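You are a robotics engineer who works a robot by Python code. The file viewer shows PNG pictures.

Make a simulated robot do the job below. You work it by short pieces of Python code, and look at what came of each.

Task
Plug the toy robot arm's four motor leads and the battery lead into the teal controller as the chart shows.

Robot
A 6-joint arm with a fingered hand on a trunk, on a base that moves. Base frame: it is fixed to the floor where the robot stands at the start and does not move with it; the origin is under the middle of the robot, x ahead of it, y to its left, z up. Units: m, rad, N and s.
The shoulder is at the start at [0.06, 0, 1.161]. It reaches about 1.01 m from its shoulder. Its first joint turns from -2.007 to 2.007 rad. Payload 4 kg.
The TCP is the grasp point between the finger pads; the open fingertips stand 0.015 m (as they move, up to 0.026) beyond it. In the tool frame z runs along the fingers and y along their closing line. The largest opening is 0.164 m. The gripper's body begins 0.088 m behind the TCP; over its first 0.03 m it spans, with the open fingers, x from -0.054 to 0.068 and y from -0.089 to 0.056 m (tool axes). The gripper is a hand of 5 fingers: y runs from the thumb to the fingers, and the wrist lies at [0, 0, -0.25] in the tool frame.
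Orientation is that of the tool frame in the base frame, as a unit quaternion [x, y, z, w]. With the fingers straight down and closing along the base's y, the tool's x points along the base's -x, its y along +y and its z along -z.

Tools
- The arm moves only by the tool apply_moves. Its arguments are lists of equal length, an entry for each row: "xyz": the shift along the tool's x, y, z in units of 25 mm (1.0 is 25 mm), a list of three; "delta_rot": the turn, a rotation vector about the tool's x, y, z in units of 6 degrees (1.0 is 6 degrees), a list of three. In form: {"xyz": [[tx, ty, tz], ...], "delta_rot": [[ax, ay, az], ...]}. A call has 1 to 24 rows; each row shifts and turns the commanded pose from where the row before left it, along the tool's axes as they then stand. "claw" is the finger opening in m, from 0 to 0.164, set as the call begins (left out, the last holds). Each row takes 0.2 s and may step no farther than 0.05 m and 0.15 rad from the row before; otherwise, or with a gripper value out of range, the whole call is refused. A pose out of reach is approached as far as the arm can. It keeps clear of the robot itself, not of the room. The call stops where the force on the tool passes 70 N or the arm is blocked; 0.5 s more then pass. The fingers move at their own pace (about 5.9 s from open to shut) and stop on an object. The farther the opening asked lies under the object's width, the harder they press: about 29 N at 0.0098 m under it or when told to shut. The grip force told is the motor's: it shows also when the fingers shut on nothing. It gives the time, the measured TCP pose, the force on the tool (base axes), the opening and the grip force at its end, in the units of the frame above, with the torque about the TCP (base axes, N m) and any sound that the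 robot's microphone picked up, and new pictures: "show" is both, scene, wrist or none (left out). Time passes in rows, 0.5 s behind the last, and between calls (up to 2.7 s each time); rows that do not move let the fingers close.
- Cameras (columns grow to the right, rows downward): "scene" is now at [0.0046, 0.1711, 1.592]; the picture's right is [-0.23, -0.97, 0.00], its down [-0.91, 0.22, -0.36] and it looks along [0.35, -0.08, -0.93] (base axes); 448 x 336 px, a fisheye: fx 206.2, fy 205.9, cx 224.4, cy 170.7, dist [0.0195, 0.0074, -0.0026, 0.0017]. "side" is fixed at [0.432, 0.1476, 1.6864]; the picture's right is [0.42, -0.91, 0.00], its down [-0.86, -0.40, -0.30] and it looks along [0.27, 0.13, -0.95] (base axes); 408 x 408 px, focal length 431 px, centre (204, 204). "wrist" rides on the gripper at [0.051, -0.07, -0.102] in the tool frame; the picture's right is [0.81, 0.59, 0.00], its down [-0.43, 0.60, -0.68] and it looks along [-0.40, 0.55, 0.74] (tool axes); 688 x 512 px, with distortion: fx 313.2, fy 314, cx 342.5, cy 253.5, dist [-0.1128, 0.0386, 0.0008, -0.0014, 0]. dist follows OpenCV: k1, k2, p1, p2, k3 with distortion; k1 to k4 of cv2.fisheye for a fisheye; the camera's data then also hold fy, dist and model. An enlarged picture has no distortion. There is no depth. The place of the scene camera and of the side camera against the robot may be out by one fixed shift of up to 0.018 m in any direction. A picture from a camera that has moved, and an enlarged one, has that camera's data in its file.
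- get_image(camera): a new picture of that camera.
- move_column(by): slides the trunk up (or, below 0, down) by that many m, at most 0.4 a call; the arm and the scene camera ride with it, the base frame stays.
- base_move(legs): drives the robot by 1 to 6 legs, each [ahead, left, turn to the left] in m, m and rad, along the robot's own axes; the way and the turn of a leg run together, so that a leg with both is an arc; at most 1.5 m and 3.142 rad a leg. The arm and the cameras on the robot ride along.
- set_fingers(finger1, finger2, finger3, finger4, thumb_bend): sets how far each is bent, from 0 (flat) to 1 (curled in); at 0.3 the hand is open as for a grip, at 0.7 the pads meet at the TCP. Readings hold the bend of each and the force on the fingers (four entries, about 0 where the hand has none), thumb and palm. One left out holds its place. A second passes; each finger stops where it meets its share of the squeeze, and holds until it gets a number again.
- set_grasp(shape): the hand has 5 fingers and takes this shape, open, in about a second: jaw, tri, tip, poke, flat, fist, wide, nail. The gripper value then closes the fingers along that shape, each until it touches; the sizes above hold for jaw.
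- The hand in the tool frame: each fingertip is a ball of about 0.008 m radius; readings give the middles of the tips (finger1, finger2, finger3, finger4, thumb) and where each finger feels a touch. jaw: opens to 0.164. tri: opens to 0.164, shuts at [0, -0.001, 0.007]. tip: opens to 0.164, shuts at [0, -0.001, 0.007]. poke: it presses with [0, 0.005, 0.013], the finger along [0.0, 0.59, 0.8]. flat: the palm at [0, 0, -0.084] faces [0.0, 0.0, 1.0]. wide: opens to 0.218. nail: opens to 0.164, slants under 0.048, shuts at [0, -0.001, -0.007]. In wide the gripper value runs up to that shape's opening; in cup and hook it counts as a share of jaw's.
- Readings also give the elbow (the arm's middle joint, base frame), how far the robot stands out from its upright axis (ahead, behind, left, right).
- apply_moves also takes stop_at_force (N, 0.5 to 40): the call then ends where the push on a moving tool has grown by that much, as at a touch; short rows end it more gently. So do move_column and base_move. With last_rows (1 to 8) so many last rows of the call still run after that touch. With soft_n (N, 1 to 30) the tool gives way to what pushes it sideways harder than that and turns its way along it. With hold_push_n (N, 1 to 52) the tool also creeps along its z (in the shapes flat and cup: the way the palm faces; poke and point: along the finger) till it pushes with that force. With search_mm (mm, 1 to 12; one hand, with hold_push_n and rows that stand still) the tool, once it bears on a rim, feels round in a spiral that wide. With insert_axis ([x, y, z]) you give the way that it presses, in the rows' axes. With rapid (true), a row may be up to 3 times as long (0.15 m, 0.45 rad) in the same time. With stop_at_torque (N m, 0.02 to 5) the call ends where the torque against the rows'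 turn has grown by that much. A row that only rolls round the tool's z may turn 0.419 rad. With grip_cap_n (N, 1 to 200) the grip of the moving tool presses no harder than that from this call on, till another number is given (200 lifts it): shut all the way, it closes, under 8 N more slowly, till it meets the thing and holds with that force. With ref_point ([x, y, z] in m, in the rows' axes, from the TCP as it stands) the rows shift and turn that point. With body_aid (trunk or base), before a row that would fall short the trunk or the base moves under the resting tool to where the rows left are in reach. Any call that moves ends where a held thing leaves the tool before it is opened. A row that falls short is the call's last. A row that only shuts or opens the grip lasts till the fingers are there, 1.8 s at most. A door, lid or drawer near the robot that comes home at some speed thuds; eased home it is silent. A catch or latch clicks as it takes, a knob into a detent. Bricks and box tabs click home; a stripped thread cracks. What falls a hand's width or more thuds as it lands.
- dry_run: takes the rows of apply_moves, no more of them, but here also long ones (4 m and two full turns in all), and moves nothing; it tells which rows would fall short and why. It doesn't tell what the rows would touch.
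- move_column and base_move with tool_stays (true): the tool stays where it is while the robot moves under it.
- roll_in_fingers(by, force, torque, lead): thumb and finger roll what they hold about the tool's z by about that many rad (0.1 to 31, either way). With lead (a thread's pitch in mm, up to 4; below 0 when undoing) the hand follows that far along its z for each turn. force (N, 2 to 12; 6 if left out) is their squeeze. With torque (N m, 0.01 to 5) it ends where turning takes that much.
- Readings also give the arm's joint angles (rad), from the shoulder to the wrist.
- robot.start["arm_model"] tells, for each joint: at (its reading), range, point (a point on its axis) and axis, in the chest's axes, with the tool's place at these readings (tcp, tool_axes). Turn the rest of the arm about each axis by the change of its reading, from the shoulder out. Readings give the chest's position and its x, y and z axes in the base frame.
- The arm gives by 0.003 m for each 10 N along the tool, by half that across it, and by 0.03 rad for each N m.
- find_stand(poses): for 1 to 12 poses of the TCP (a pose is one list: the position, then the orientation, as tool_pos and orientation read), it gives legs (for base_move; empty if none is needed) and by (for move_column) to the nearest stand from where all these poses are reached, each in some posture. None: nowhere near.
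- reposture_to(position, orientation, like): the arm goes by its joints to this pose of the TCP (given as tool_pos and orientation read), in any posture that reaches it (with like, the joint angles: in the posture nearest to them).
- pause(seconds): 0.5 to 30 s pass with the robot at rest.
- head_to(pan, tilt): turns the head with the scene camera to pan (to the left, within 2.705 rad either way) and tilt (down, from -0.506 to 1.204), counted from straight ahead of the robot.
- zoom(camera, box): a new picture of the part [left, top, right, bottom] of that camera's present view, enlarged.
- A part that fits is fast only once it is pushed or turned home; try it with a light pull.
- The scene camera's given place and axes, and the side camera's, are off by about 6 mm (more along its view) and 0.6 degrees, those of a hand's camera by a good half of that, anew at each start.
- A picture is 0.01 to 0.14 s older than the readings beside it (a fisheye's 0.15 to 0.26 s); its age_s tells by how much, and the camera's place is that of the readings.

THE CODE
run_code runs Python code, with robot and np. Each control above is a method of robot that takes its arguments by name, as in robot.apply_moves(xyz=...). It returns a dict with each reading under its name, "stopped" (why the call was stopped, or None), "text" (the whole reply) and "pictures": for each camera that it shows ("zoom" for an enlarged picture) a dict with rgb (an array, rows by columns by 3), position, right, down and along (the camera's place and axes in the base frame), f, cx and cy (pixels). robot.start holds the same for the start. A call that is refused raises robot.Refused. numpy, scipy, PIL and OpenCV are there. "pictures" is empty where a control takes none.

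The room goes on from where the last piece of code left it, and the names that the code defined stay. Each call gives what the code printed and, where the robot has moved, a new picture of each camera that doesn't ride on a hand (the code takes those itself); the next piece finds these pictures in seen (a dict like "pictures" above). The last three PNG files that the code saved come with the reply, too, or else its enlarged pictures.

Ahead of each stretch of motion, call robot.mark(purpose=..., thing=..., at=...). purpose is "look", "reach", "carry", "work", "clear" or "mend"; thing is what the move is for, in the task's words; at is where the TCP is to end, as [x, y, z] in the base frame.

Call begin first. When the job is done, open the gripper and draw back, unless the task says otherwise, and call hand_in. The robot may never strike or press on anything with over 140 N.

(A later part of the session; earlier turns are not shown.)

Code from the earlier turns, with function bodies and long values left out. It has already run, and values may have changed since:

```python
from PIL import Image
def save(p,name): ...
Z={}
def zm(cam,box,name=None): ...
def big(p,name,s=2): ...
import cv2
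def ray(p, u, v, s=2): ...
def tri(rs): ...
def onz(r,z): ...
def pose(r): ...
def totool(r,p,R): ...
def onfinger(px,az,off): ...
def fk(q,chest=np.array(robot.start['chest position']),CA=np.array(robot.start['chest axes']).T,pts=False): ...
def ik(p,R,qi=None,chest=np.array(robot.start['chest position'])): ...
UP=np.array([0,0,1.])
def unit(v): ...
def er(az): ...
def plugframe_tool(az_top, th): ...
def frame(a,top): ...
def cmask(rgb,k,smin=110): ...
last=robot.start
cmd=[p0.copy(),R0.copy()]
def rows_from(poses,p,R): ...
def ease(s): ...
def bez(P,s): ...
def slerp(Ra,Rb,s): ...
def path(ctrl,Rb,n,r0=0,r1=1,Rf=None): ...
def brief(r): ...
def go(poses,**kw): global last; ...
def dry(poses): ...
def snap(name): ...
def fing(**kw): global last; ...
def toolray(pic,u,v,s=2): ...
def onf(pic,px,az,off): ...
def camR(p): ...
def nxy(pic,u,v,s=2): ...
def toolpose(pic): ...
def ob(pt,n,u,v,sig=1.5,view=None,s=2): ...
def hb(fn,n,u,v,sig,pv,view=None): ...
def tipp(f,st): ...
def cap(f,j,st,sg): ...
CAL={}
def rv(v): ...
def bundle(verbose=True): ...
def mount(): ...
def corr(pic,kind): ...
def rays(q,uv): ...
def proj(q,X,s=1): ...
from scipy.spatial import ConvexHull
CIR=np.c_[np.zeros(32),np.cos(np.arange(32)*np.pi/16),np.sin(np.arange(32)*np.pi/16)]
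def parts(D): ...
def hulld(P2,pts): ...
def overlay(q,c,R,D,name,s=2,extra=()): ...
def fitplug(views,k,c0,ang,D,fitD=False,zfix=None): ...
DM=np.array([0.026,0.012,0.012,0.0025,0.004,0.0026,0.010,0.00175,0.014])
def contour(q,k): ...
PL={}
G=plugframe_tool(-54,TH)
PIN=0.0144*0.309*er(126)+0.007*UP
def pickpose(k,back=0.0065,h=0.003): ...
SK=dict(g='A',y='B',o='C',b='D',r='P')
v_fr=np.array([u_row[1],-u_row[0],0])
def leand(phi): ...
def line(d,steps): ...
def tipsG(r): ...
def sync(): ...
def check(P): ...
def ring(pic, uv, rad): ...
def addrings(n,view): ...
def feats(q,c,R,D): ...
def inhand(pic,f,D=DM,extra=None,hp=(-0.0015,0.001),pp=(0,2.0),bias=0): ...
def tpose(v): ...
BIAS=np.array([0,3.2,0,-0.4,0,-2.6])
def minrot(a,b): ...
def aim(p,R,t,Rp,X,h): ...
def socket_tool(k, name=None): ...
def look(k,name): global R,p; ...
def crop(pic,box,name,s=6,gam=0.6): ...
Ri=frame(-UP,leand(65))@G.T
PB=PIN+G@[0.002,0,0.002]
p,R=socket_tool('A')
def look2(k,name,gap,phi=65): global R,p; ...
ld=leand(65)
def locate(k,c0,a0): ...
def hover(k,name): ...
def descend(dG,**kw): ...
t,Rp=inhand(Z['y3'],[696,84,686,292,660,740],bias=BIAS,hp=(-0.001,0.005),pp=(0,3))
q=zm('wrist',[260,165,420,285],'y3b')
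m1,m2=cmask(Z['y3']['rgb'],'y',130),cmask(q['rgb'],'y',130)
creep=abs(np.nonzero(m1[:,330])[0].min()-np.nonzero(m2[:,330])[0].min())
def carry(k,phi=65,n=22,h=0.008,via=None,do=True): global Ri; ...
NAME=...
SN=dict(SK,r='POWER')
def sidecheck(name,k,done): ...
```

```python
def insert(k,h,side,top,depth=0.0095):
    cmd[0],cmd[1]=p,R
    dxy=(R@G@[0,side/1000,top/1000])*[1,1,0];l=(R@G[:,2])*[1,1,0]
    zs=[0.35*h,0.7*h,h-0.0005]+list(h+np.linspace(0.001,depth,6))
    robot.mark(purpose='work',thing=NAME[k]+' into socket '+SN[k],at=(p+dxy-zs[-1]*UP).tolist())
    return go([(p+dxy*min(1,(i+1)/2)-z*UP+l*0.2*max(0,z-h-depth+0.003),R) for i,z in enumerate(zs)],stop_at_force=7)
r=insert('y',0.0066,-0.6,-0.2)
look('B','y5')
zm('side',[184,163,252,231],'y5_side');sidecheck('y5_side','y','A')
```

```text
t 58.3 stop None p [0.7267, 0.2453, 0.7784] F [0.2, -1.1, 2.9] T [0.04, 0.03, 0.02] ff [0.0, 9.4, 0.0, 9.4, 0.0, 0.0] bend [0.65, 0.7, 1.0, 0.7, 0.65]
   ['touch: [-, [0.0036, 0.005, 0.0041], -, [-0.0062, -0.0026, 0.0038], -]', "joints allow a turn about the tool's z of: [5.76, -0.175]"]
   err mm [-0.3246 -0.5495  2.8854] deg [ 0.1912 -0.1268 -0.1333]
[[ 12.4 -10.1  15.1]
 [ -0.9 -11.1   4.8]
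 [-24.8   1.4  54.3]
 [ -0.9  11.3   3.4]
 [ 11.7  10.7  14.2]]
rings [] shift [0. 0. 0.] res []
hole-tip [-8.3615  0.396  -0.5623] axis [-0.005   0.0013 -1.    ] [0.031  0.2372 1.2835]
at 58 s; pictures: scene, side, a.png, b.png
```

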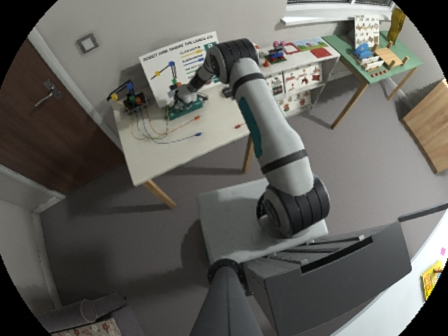

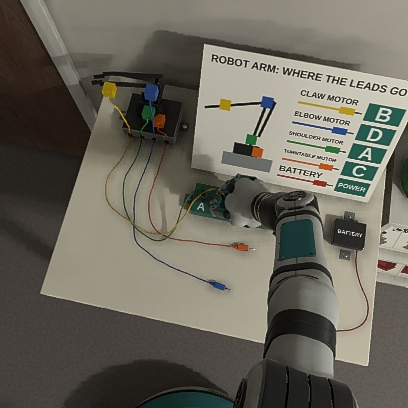

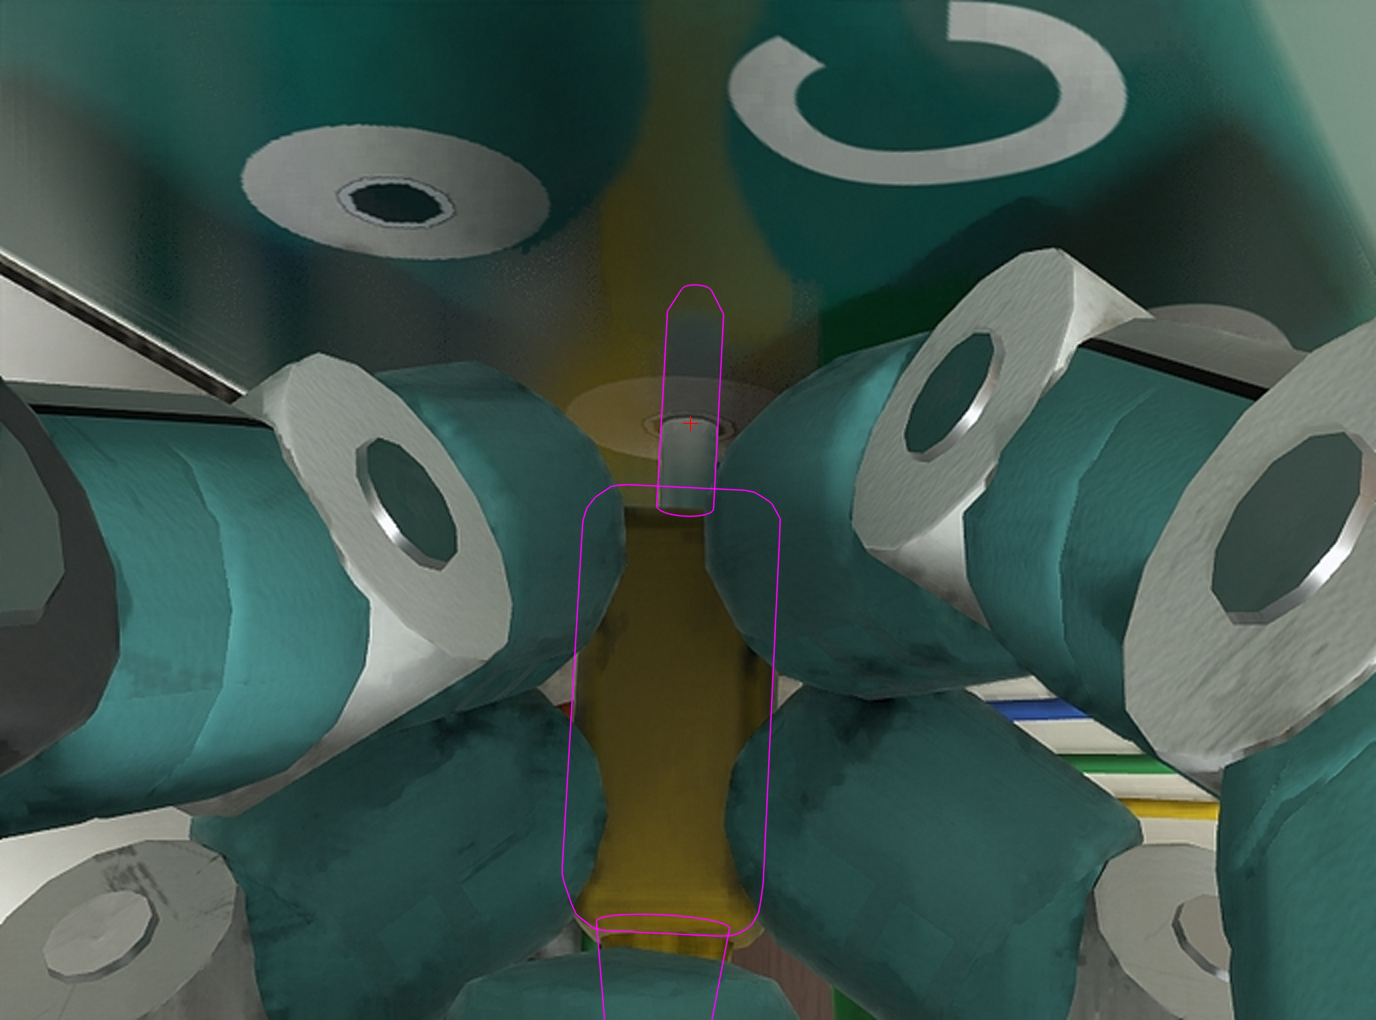

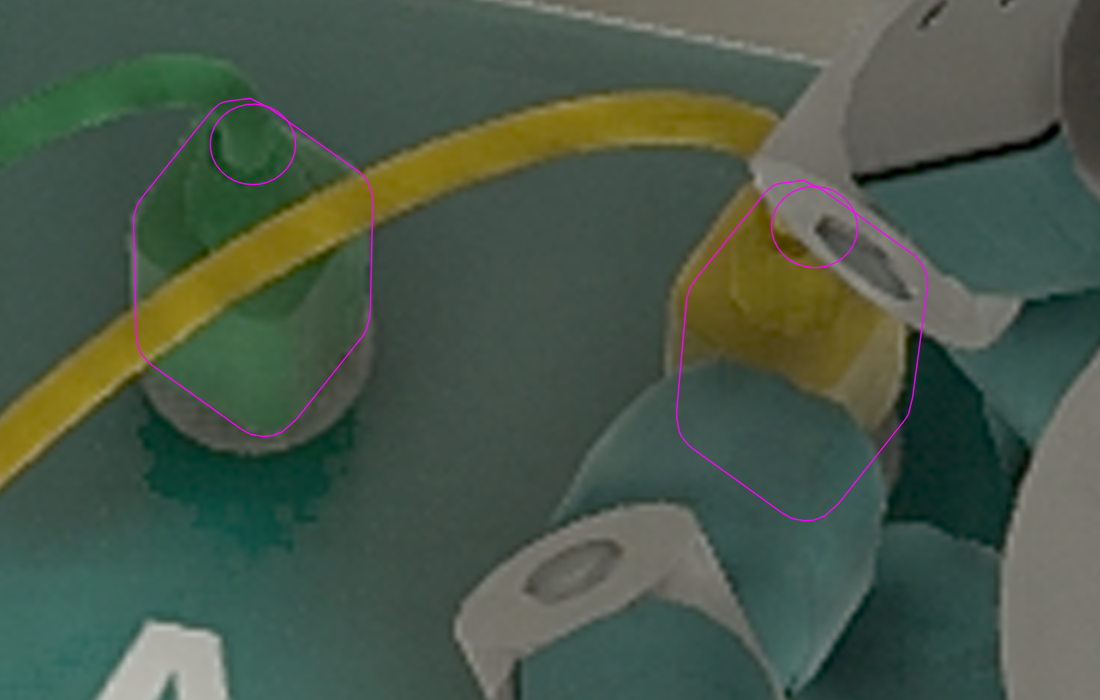

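```python
r=go(line(-0.003*UP+0.001*ld,[1,1]),stop_at_force=6)
def regrip(k,phi=65,hPB=0.039):
    global Ri,ld
    Ri=frame(-UP,leand(phi))@G.T;ld=leand(phi)
    p2=CAL['X'+SK[k]]+hPB*UP-Ri@PB-0.001*ld
    robot.mark(purpose='reach',thing=NAME[k]+' shoulder, to press it home',at=p2.tolist())
    fing(finger2=0.645,finger4=0.645)
    sync()
    r=go(path([cmd[0]+0.012*UP,p2],Ri,4,0.3,1))
    if r['stopped']: sync();go(path([p2],Ri,2))
regrip('y')
look2('B','y6',0.0055)
```

```text
t 59.0 stop None p [0.7256, 0.2435, 0.775] F [0.8, -0.3, 5.6] T [0.05, -0.03, -0.01] ff [0.0, 9.9, 0.0, 10.0, 0.0, 0.0] bend [0.65, 0.7, 1.0, 0.7, 0.65]
   ['touch: [-, [0.0037, 0.0061, 0.0038], -, [-0.007, -0.0015, 0.0038], -]', "joints allow a turn about the tool's z of: [5.76, -0.175]"]
   err mm [-1.2177 -1.3711  2.4854] deg [ 0.2484 -0.25   -0.1442]
t 60.3 stop None p [0.7255, 0.2444, 0.7733] F [0.0, 0.7, 2.9] T [-0.03, -0.02, 0.02] ff [2.5, 0.1, 0.0, 0.1, 0.0, 0.0] bend [0.65, 0.64, 1.0, 0.64, 0.65]
   ['mean force: [0.01, 0.03, 2.27]', 'touch: [[0.0207, -0.0126, 0.0104], -, -, -, -]']
   tips [[16.9, -6.1, 5.6], [15.7, 19.8, 1.4], [11.4, -18.0, -46.9], [-21.6, -8.4, 4.2], [-0.5, -17.6, 6.8]] gf 1.4 w 0.0063
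t 61.5 stop None p [0.726, 0.2493, 0.7939] F [-0.6, -0.9, 0.5] T [0.01, 0.01, -0.01] ff [0.1, 0.0, 0.0, 0.1, 0.3, 0.0] bend [0.65, 0.65, 1.0, 0.64, 0.65]
   ["joints allow a turn about the tool's z of: [5.585, -0.349]"]
   err mm [-1.6915 -0.8103  0.8501] deg [ 0.1063 -0.44    0.2529]
rings ['D'] shift [-0.32  0.51  0.34] res [-0. -0.]
PB rel socket [-38.2912   0.0218  -0.8455]
at 62 s; pictures: scene, side, a.png
```

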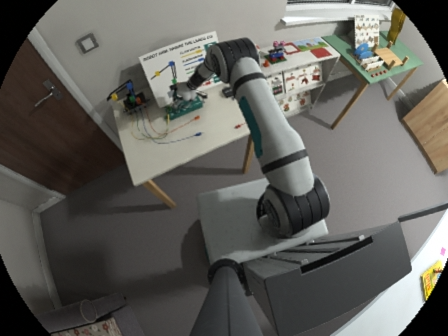

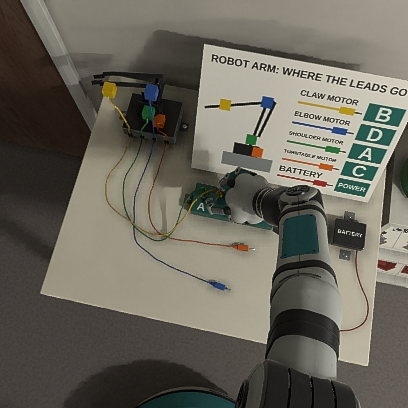

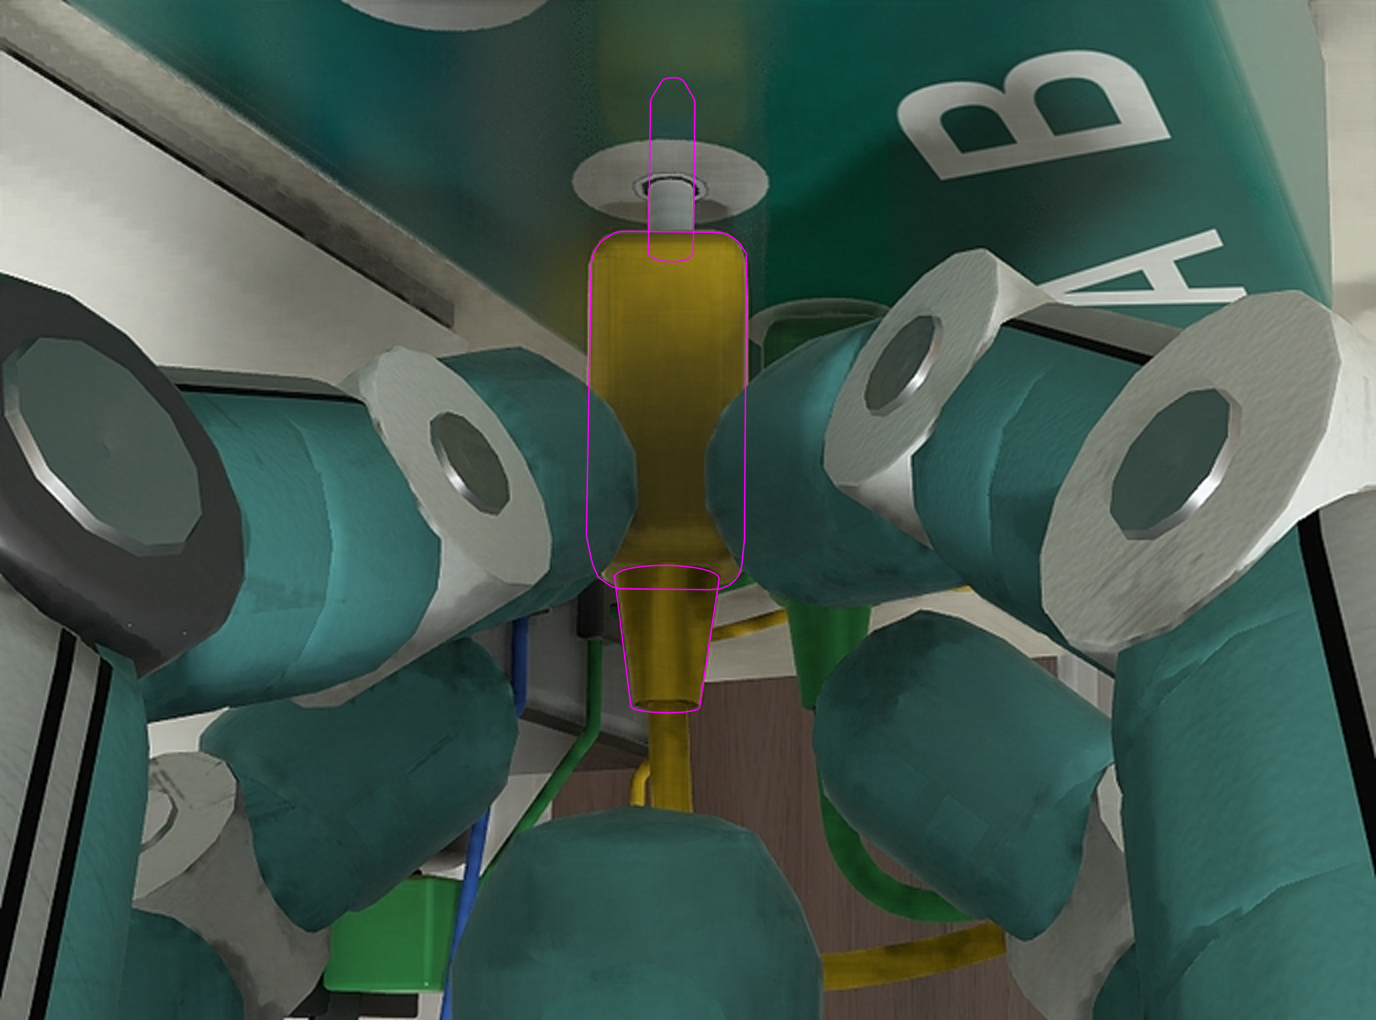

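```python
def press(k,hend=0.021):
    cmd[0],cmd[1]=p,R
    h0=(p+R@PB-CAL['X'+SK[k]])[2];sd=R@G[:,1]
    P=[(p-z*UP+(ld*0.18-sd*0.06)*max(0,z-0.003),R) for z in np.linspace(0,h0-hend,10)[1:]]
    robot.mark(purpose='work',thing=NAME[k]+': press home in socket '+SN[k],at=P[-1][0].tolist())
    fing(finger2=0.775,finger4=0.775)
    return go(P,stop_at_force=22)
pS=p.copy()
r=press('y');print(tipsG(r))
look2('B','y7',0.0)
```

```text
t 62.8 stop None p [0.7274, 0.2486, 0.7929] F [0.5, -1.2, 2.8] T [0.02, 0.0, 0.01] ff [0.1, 6.1, 0.1, 5.2, 1.2, 0.0] bend [0.65, 0.71, 1.0, 0.71, 0.65]
   ['mean force: [0.22, -0.12, 1.13]', 'touch: [-, [0.0017, 0.003, 0.0047], -, [-0.0031, 0.0004, 0.0045], [0.001, -0.0119, 0.0097]]']
   tips [[17.8, -5.4, 6.2], [6.2, 6.0, 3.0], [11.4, -18.0, -46.9], [-8.2, -2.6, 4.6], [-0.2, -16.7, 6.2]] gf 6.7 w 0.0061
t 64.9 stop None p [0.7259, 0.2471, 0.7837] F [-1.6, 0.0, 14.1] T [0.08, 0.01, 0.03] ff [0.0, 11.4, 0.1, 9.7, 0.1, 0.0] bend [0.65, 0.71, 1.0, 0.71, 0.65]
   ['touch: [-, [0.001, 0.0059, 0.0076], -, [-0.0055, 0.0021, 0.0053], -]', "joints allow a turn about the tool's z of: [5.585, -0.175]", 'heard: snap']
   err mm [-0.0892 -0.5084  8.6664] deg [ 0.3499  0.1902 -0.0331]
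[[ 11.8 -11.2  15.3]
 [ -2.   -7.4   2. ]
 [-24.8   1.4  54.3]
 [ -2.7   8.9   1.7]
 [ 12.5  11.4  14.5]]
rings ['D'] shift [ 0.56 -0.44 -0.13] res [0.1 0. ]
PB rel socket [-29.0988   0.3722   0.5831]
at 65 s; pictures: scene, side, a.png
```

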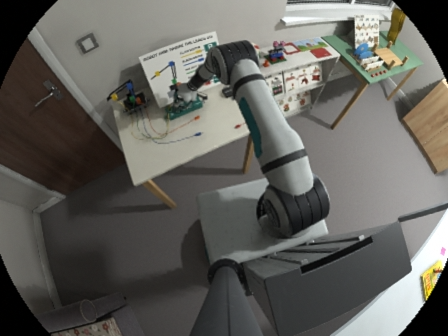

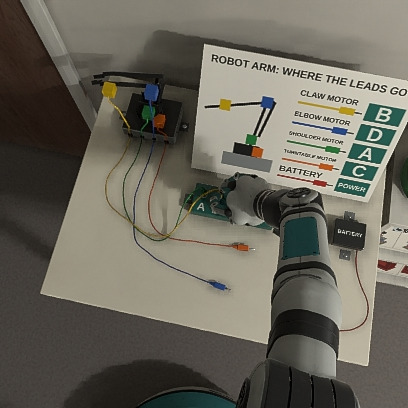

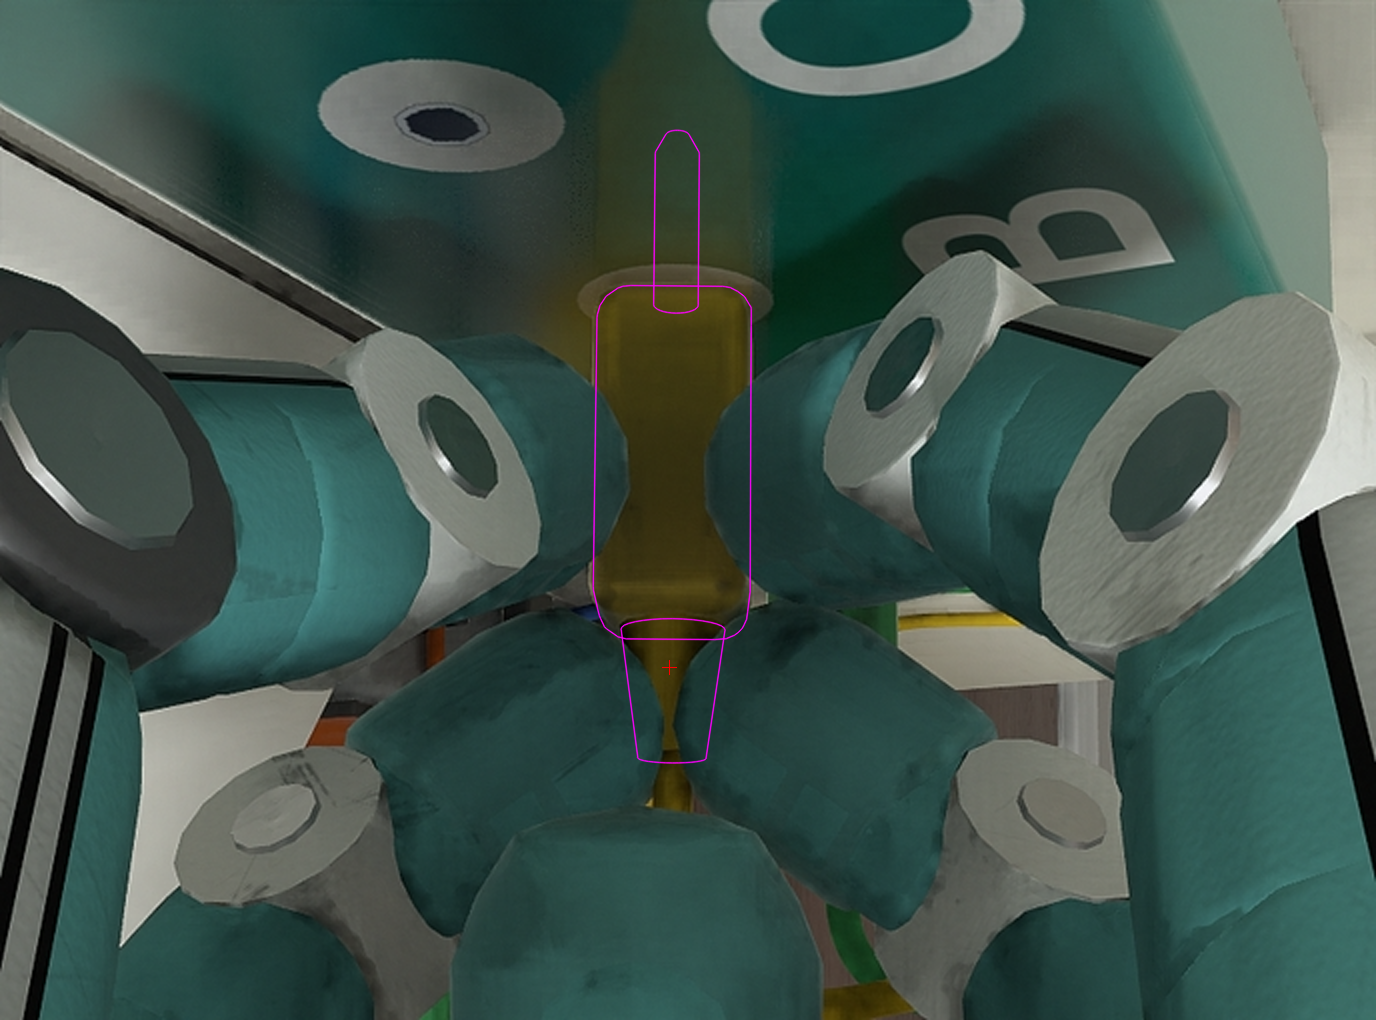

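```python
def pull(k):
    tg=pS+0.001*UP
    robot.mark(purpose='work',thing=NAME[k]+': light pull check',at=tg.tolist())
    return go(line(tg-cmd[0],[3,4,3,2,1.5,1,0,0]))
r=pull('y')
look2('B','y8',0.0)
big(zm('side',[90,130,290,330]),'b.png');big(zm('scene',[125,85,215,150]),'c.png')
```

```text
t 66.7 stop stopped in row 8: the held thing left the tool; the commanded pose is now the measured one p [0.7267, 0.248, 0.7955] F [0.2, -0.1, -1.5] T [-0.01, 0.0, -0.02] ff [0.0, 0.1, 0.0, 0.0, 0.0, 0.1] bend [0.65, 0.73, 1.0, 0.72, 0.65]
   ['mean force: [-0.06, -1.26, -1.07]', "joints allow a turn about the tool's z of: [5.585, -0.349]", 'stopped in row 8: the held thing left the tool; the commanded pose is now the measured one']
   err mm [0. 0. 0.] deg [0. 0. 0.]
rings ['D'] shift [0.37 0.08 0.33] res [ 0. -0.]
PB rel socket [-40.5022   0.3615  -0.0853]
at 67 s; pictures: scene, side, a.png, b.png, c.png
```

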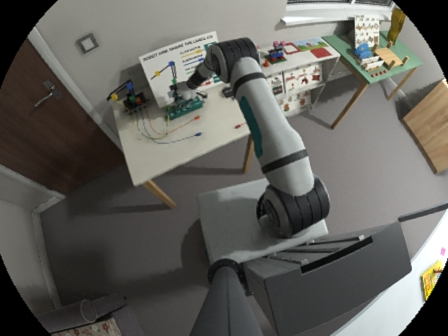

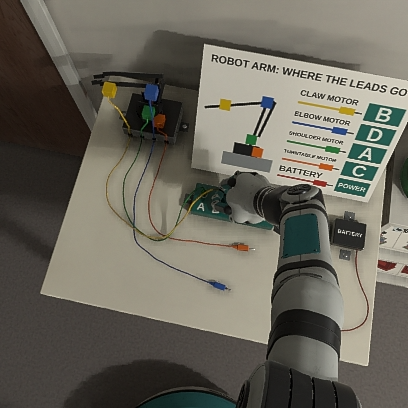

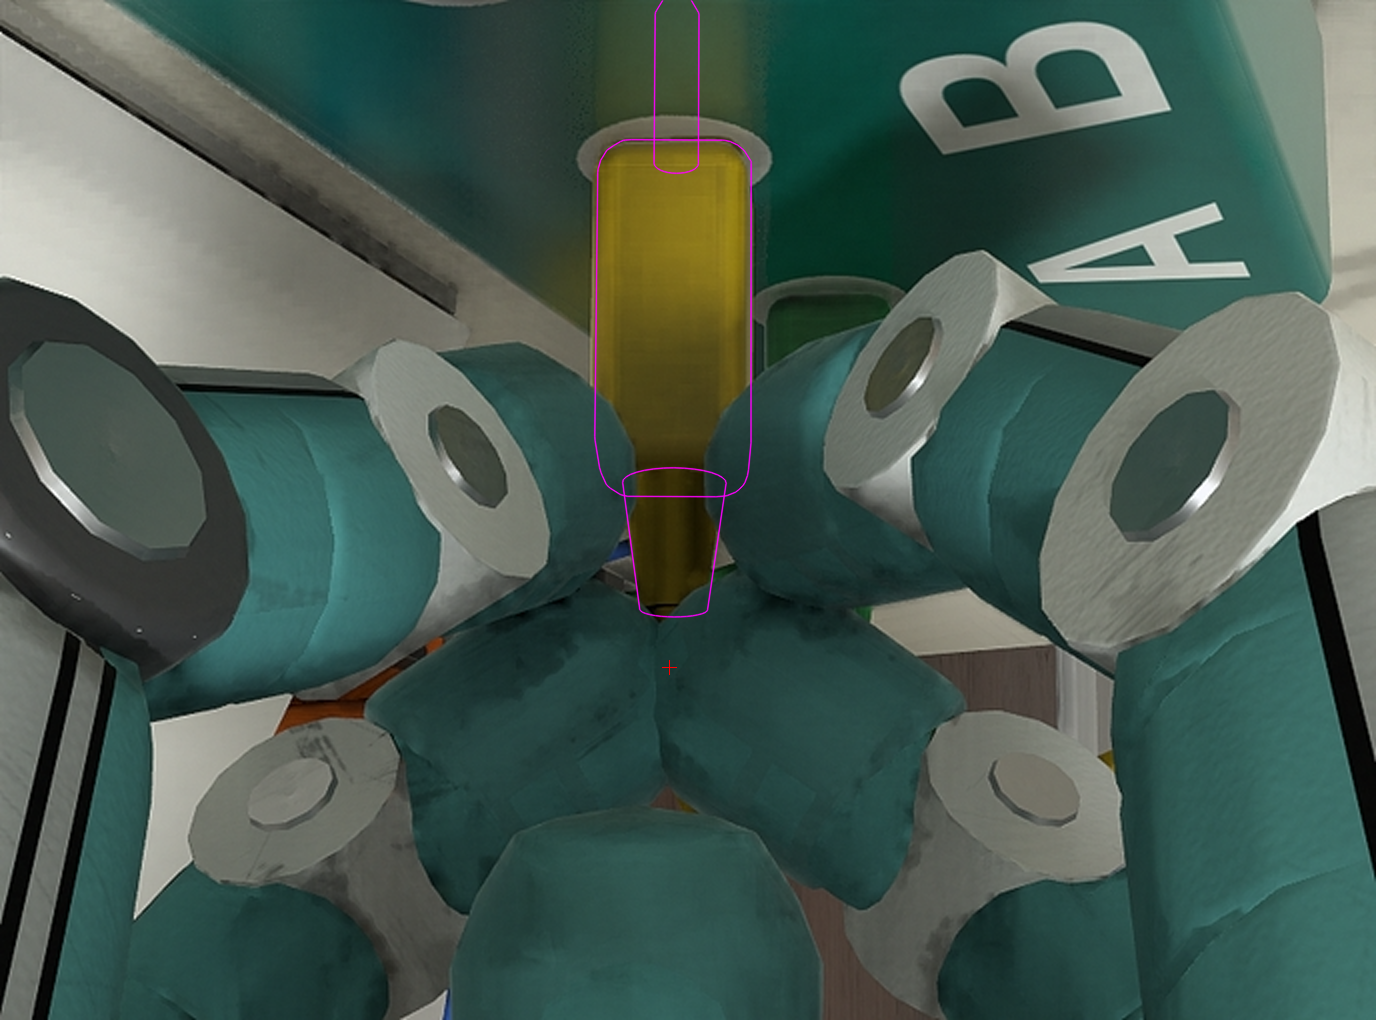

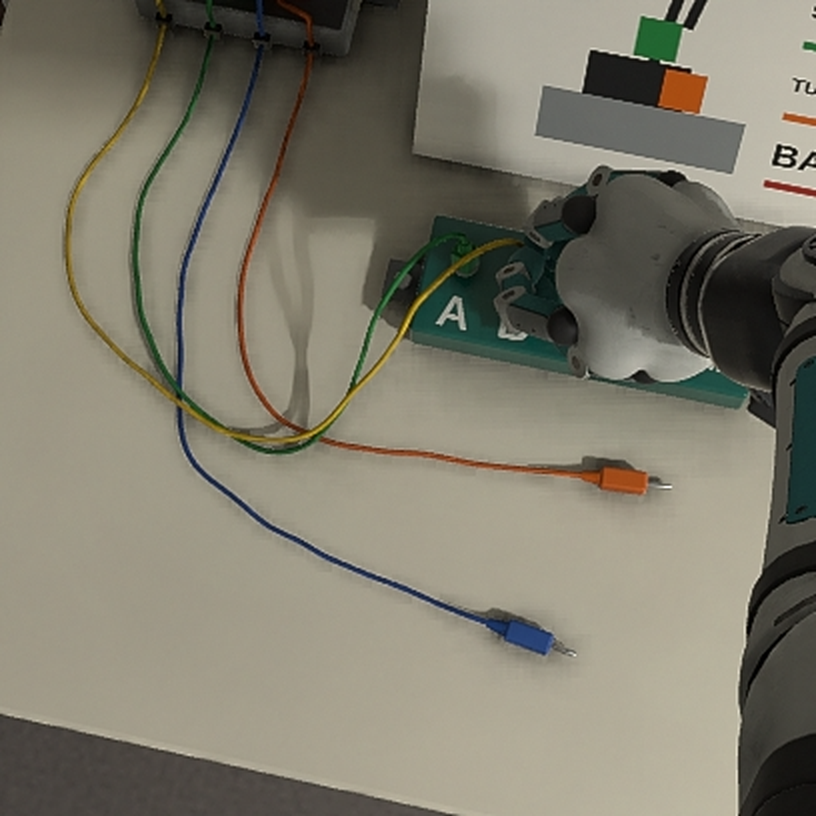

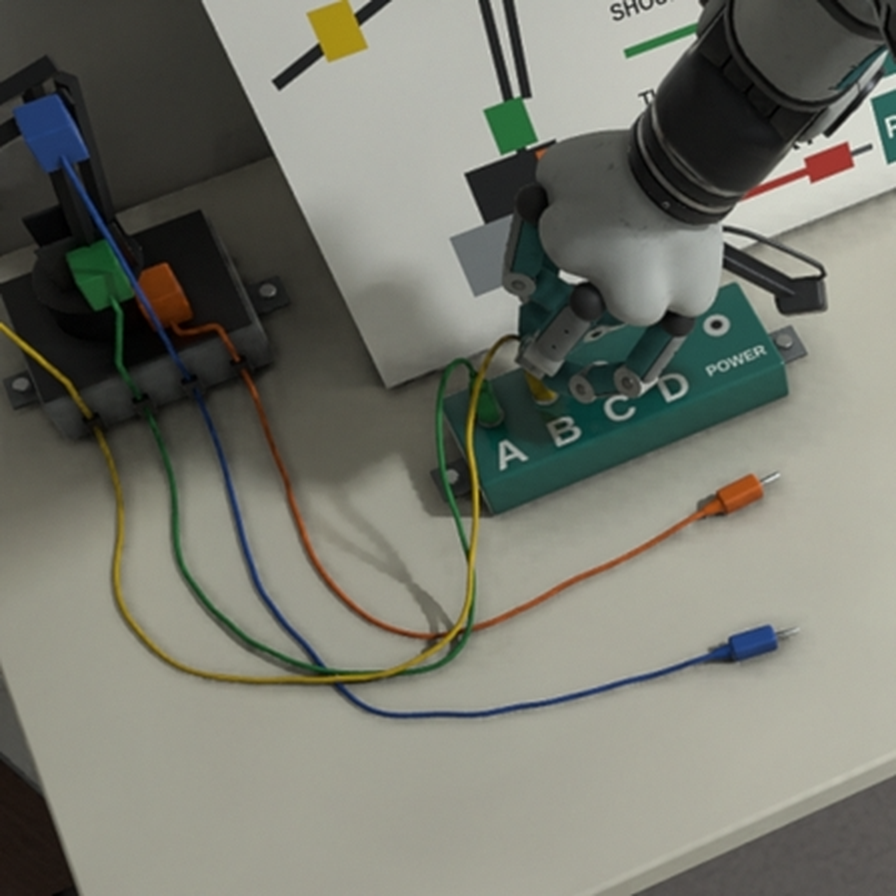

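```python
locate('o',*PL['o'])
def pickpose2(k,dyaw=0,side=0,back=0.006,h=0.003):
    c,a=PL[k];F=frame(er(a+dyaw),UP);R=F@G.T
    return c-back*er(a)+h*UP+side*F[:,1]-R@PIN,R
pk,Rk=pickpose2('o',5,-0.0015)
for dy,sd_ in ((0,0),(5,-0.0015)):
    a_,b_=pickpose2('o',dy,sd_);X=a_+b_@(0.0535*er(198)-0.039*UP);print('PIP4 to controller face',(X-CAL['XctlFRtop'])@v_fr*1000,X[2])
robot.mark(purpose='clear',thing=NAME['y'],at=(cmd[0]+0.03*UP+0.025*ld).tolist())
r=fing(finger2=0.64,finger4=0.64,finger1=0.655,thumb_bend=0.655)
sync()
robot.mark(purpose='reach',thing=NAME['o'],at=pk.tolist())
P=path([cmd[0]+0.035*UP+0.05*ld,[0.64,0.175,0.84],pk+[-0.005,0,0.07],pk+0.014*UP],Rk,19,0.04,0.93)
xyz,rot=rows_from(P,*cmd);mx=np.radians(max(np.linalg.norm(rot,axis=1))*6);print(mx)
if mx>=0.15: P=path([cmd[0]+0.035*UP+0.05*ld,[0.64,0.175,0.84],pk+[-0.005,0,0.07],pk+0.014*UP],Rk,21,0.04,0.93)
check(P[::3])
r=go(P)
hover('o','o1')
big(zm('side',[190,195,280,285]),'b.png')
```

```text
o [651.3 159.5 725.3] -72.5 [] rms 0.45
PIP4 to controller face 8.81096280618269 0.7486128391379718
PIP4 to controller face 14.550422276890089 0.7486128391379718
t 67.5 stop None p [0.7266, 0.2484, 0.7953] F [-0.5, -0.5, 0.4] T [-0.02, -0.01, -0.02] ff [0.0, 0.0, 0.0, 0.0, 0.1, 0.0] bend [0.65, 0.64, 1.0, 0.65, 0.65]
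   ['mean force: [0.17, -0.07, -0.05]']
   tips [[17.8, -5.4, 6.2], [10.4, 15.7, 7.2], [11.4, -18.0, -46.9], [-18.0, -6.1, 7.3], [0.6, -17.7, 7.2]] gf 0.1 w 0.007
0.14697565215663788
[0.727 0.247 0.796] [-0.14  1.18  1.23  1.05  0.78 -2.65] 0.0 chart 0.071 low 0.788
[0.718 0.228 0.809] [-0.15  1.1   1.29  0.87  0.72 -2.55] 0.0 chart 0.089 low 0.807
[0.692 0.202 0.822] [-0.24  0.97  1.4   0.34  0.63 -2.2 ] 0.0 chart 0.121 low 0.835
[0.661 0.181 0.818] [-0.37  0.94  1.46 -0.33  0.69 -1.69] 0.0 chart 0.145 low 0.835
[0.647 0.17  0.795] [-0.51  1.07  1.4  -0.78  0.91 -1.4 ] 0.0 chart 0.143 low 0.788
[0.646 0.167 0.765] [-0.59  1.27  1.24 -0.98  1.13 -1.32] 0.0 chart 0.124 low 0.74
[0.647 0.167 0.75 ] [-0.59  1.31  1.21 -0.99  1.12 -1.32] 0.0 chart 0.116 low 0.725
t 71.7 stop None p [0.6471, 0.1646, 0.7511] F [-0.3, 0.1, 0.3] T [0.02, -0.02, -0.01] ff [0.0, 0.0, 0.0, 0.0, 0.0, 0.1] bend [0.65, 0.64, 1.0, 0.64, 0.65]
   ["joints allow a turn about the tool's z of: [4.189, -1.571]"]
   err mm [-0.0358 -2.3136  0.8913] deg [ 0.0029  0.4414 -0.0658]
[[ 11.8 -11.2  15.3]
 [ -1.1 -19.   -1.7]
 [-24.8   1.4  54.3]
 [ -1.4  19.7  -1.7]
 [ 12.4   9.9  14.5]]
plug in G [  4.1178   3.3096 -15.9779]
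at 72 s; pictures: scene, side, c.png, a.png, b.png
```

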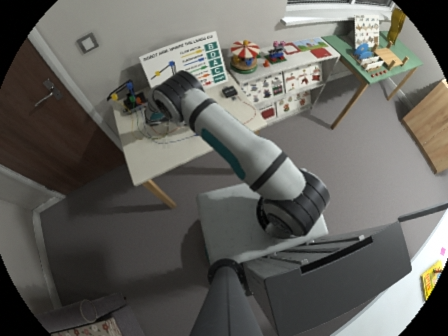

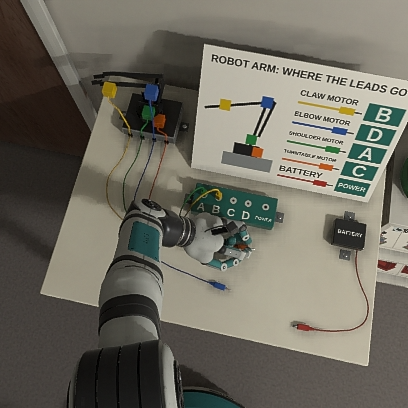

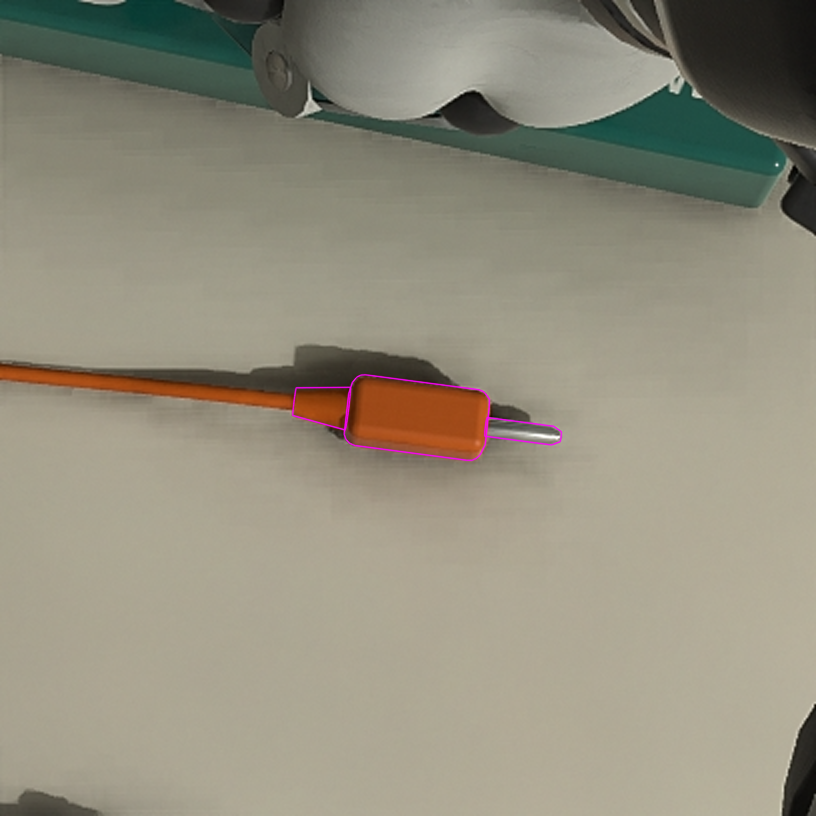

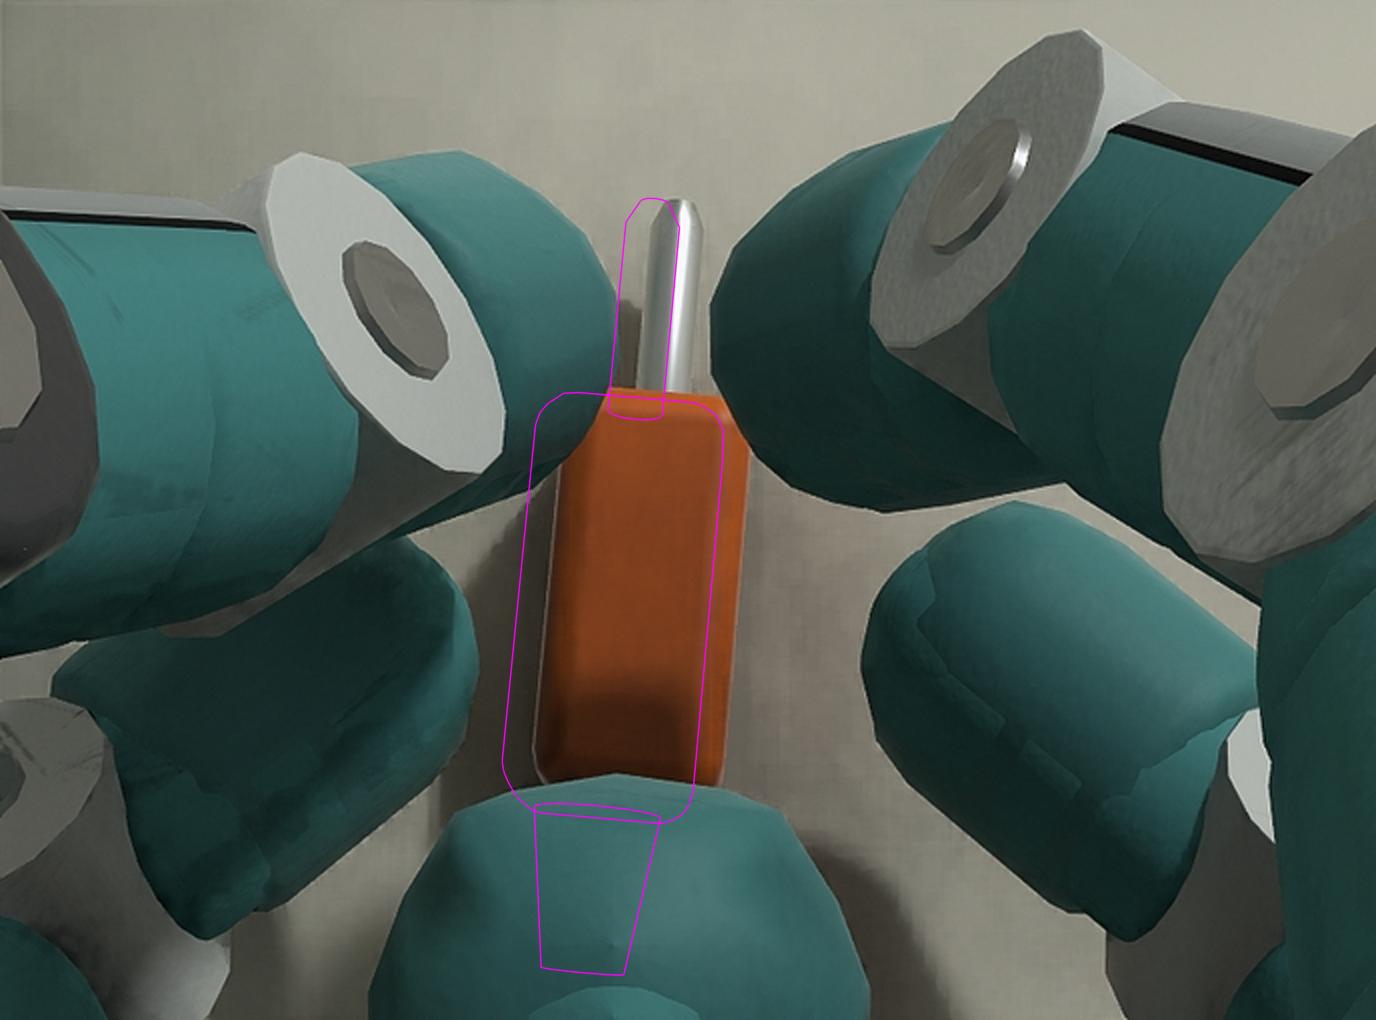

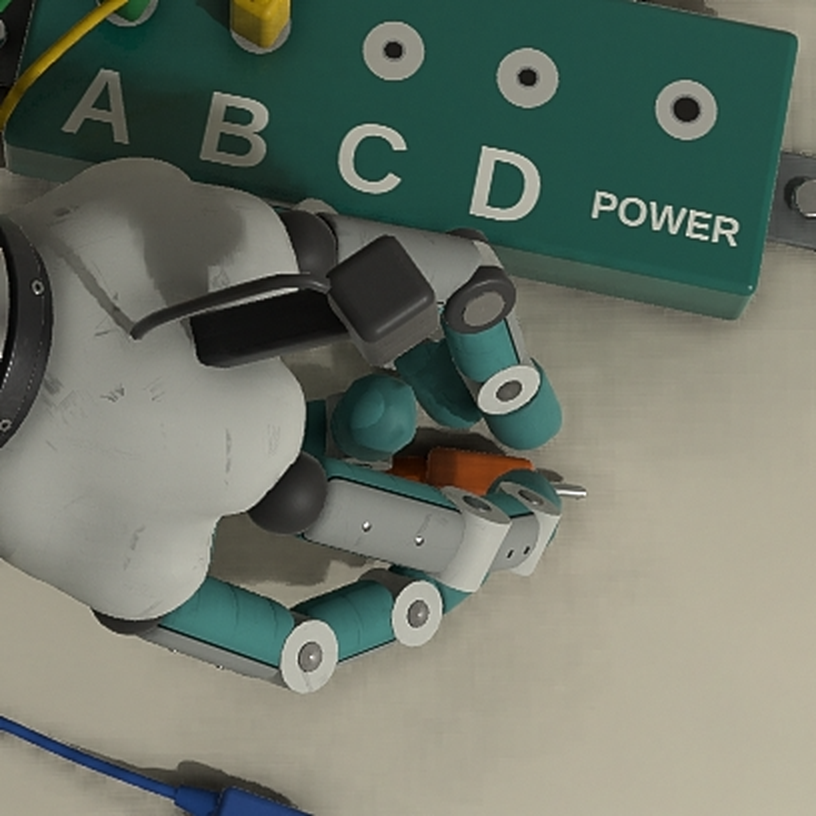

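```python
r=descend([-2.0,0.5,-14.0],stop_at_force=7)
print(tipsG(r));big(zm('wrist',[260,165,420,285],'o2'),'b.png')
if not r['stopped']:
    r=fing(finger2=0.78,finger4=0.78)
    print(tipsG(r));big(zm('wrist',[260,165,420,285],'o3'),'a.png')
```

```text
t 73.0 stop None p [0.646, 0.1675, 0.738] F [-0.6, 0.2, 1.1] T [-0.03, 0.02, 0.01] ff [0.0, 0.6, 0.0, 0.5, 0.0, 0.1] bend [0.65, 0.64, 1.0, 0.64, 0.65]
   ['touch: [-, [0.0079, 0.0178, 0.0161], -, [-0.0191, -0.0006, 0.0159], -]', "joints allow a turn about the tool's z of: [4.189, -1.571]"]
   err mm [-0.8328 -1.4528  1.7913] deg [ 0.0029  0.4414 -0.0658]
[[ 11.8 -11.2  15.3]
 [ -1.1 -19.   -1.7]
 [-24.8   1.4  54.3]
 [ -2.6  19.   -0.9]
 [ 12.4   9.9  14.5]]
t 74.0 stop None p [0.646, 0.1674, 0.7376] F [0.9, -0.1, 0.7] T [0.0, 0.01, -0.04] ff [0.0, 2.8, 0.0, 2.7, 0.1, 0.1] bend [0.65, 0.68, 1.0, 0.69, 0.65]
   ['mean force: [-0.05, -0.05, 0.33]', 'touch: [-, [0.0031, 0.0071, 0.0047], -, [-0.0072, 0.0007, 0.0043], -]']
   tips [[17.8, -5.4, 6.2], [7.8, 9.8, 5.0], [11.4, -18.0, -46.9], [-11.8, -4.6, 4.4], [0.6, -17.7, 7.2]] gf 3.1 w 0.0069
[[ 11.8 -11.2  15.3]
 [ -0.8 -12.1   2.1]
 [-24.8   1.4  54.3]
 [ -1.2  12.3   2.6]
 [ 12.4   9.9  14.5]]
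at 74 s; pictures: scene, side, b.png, a.png
```

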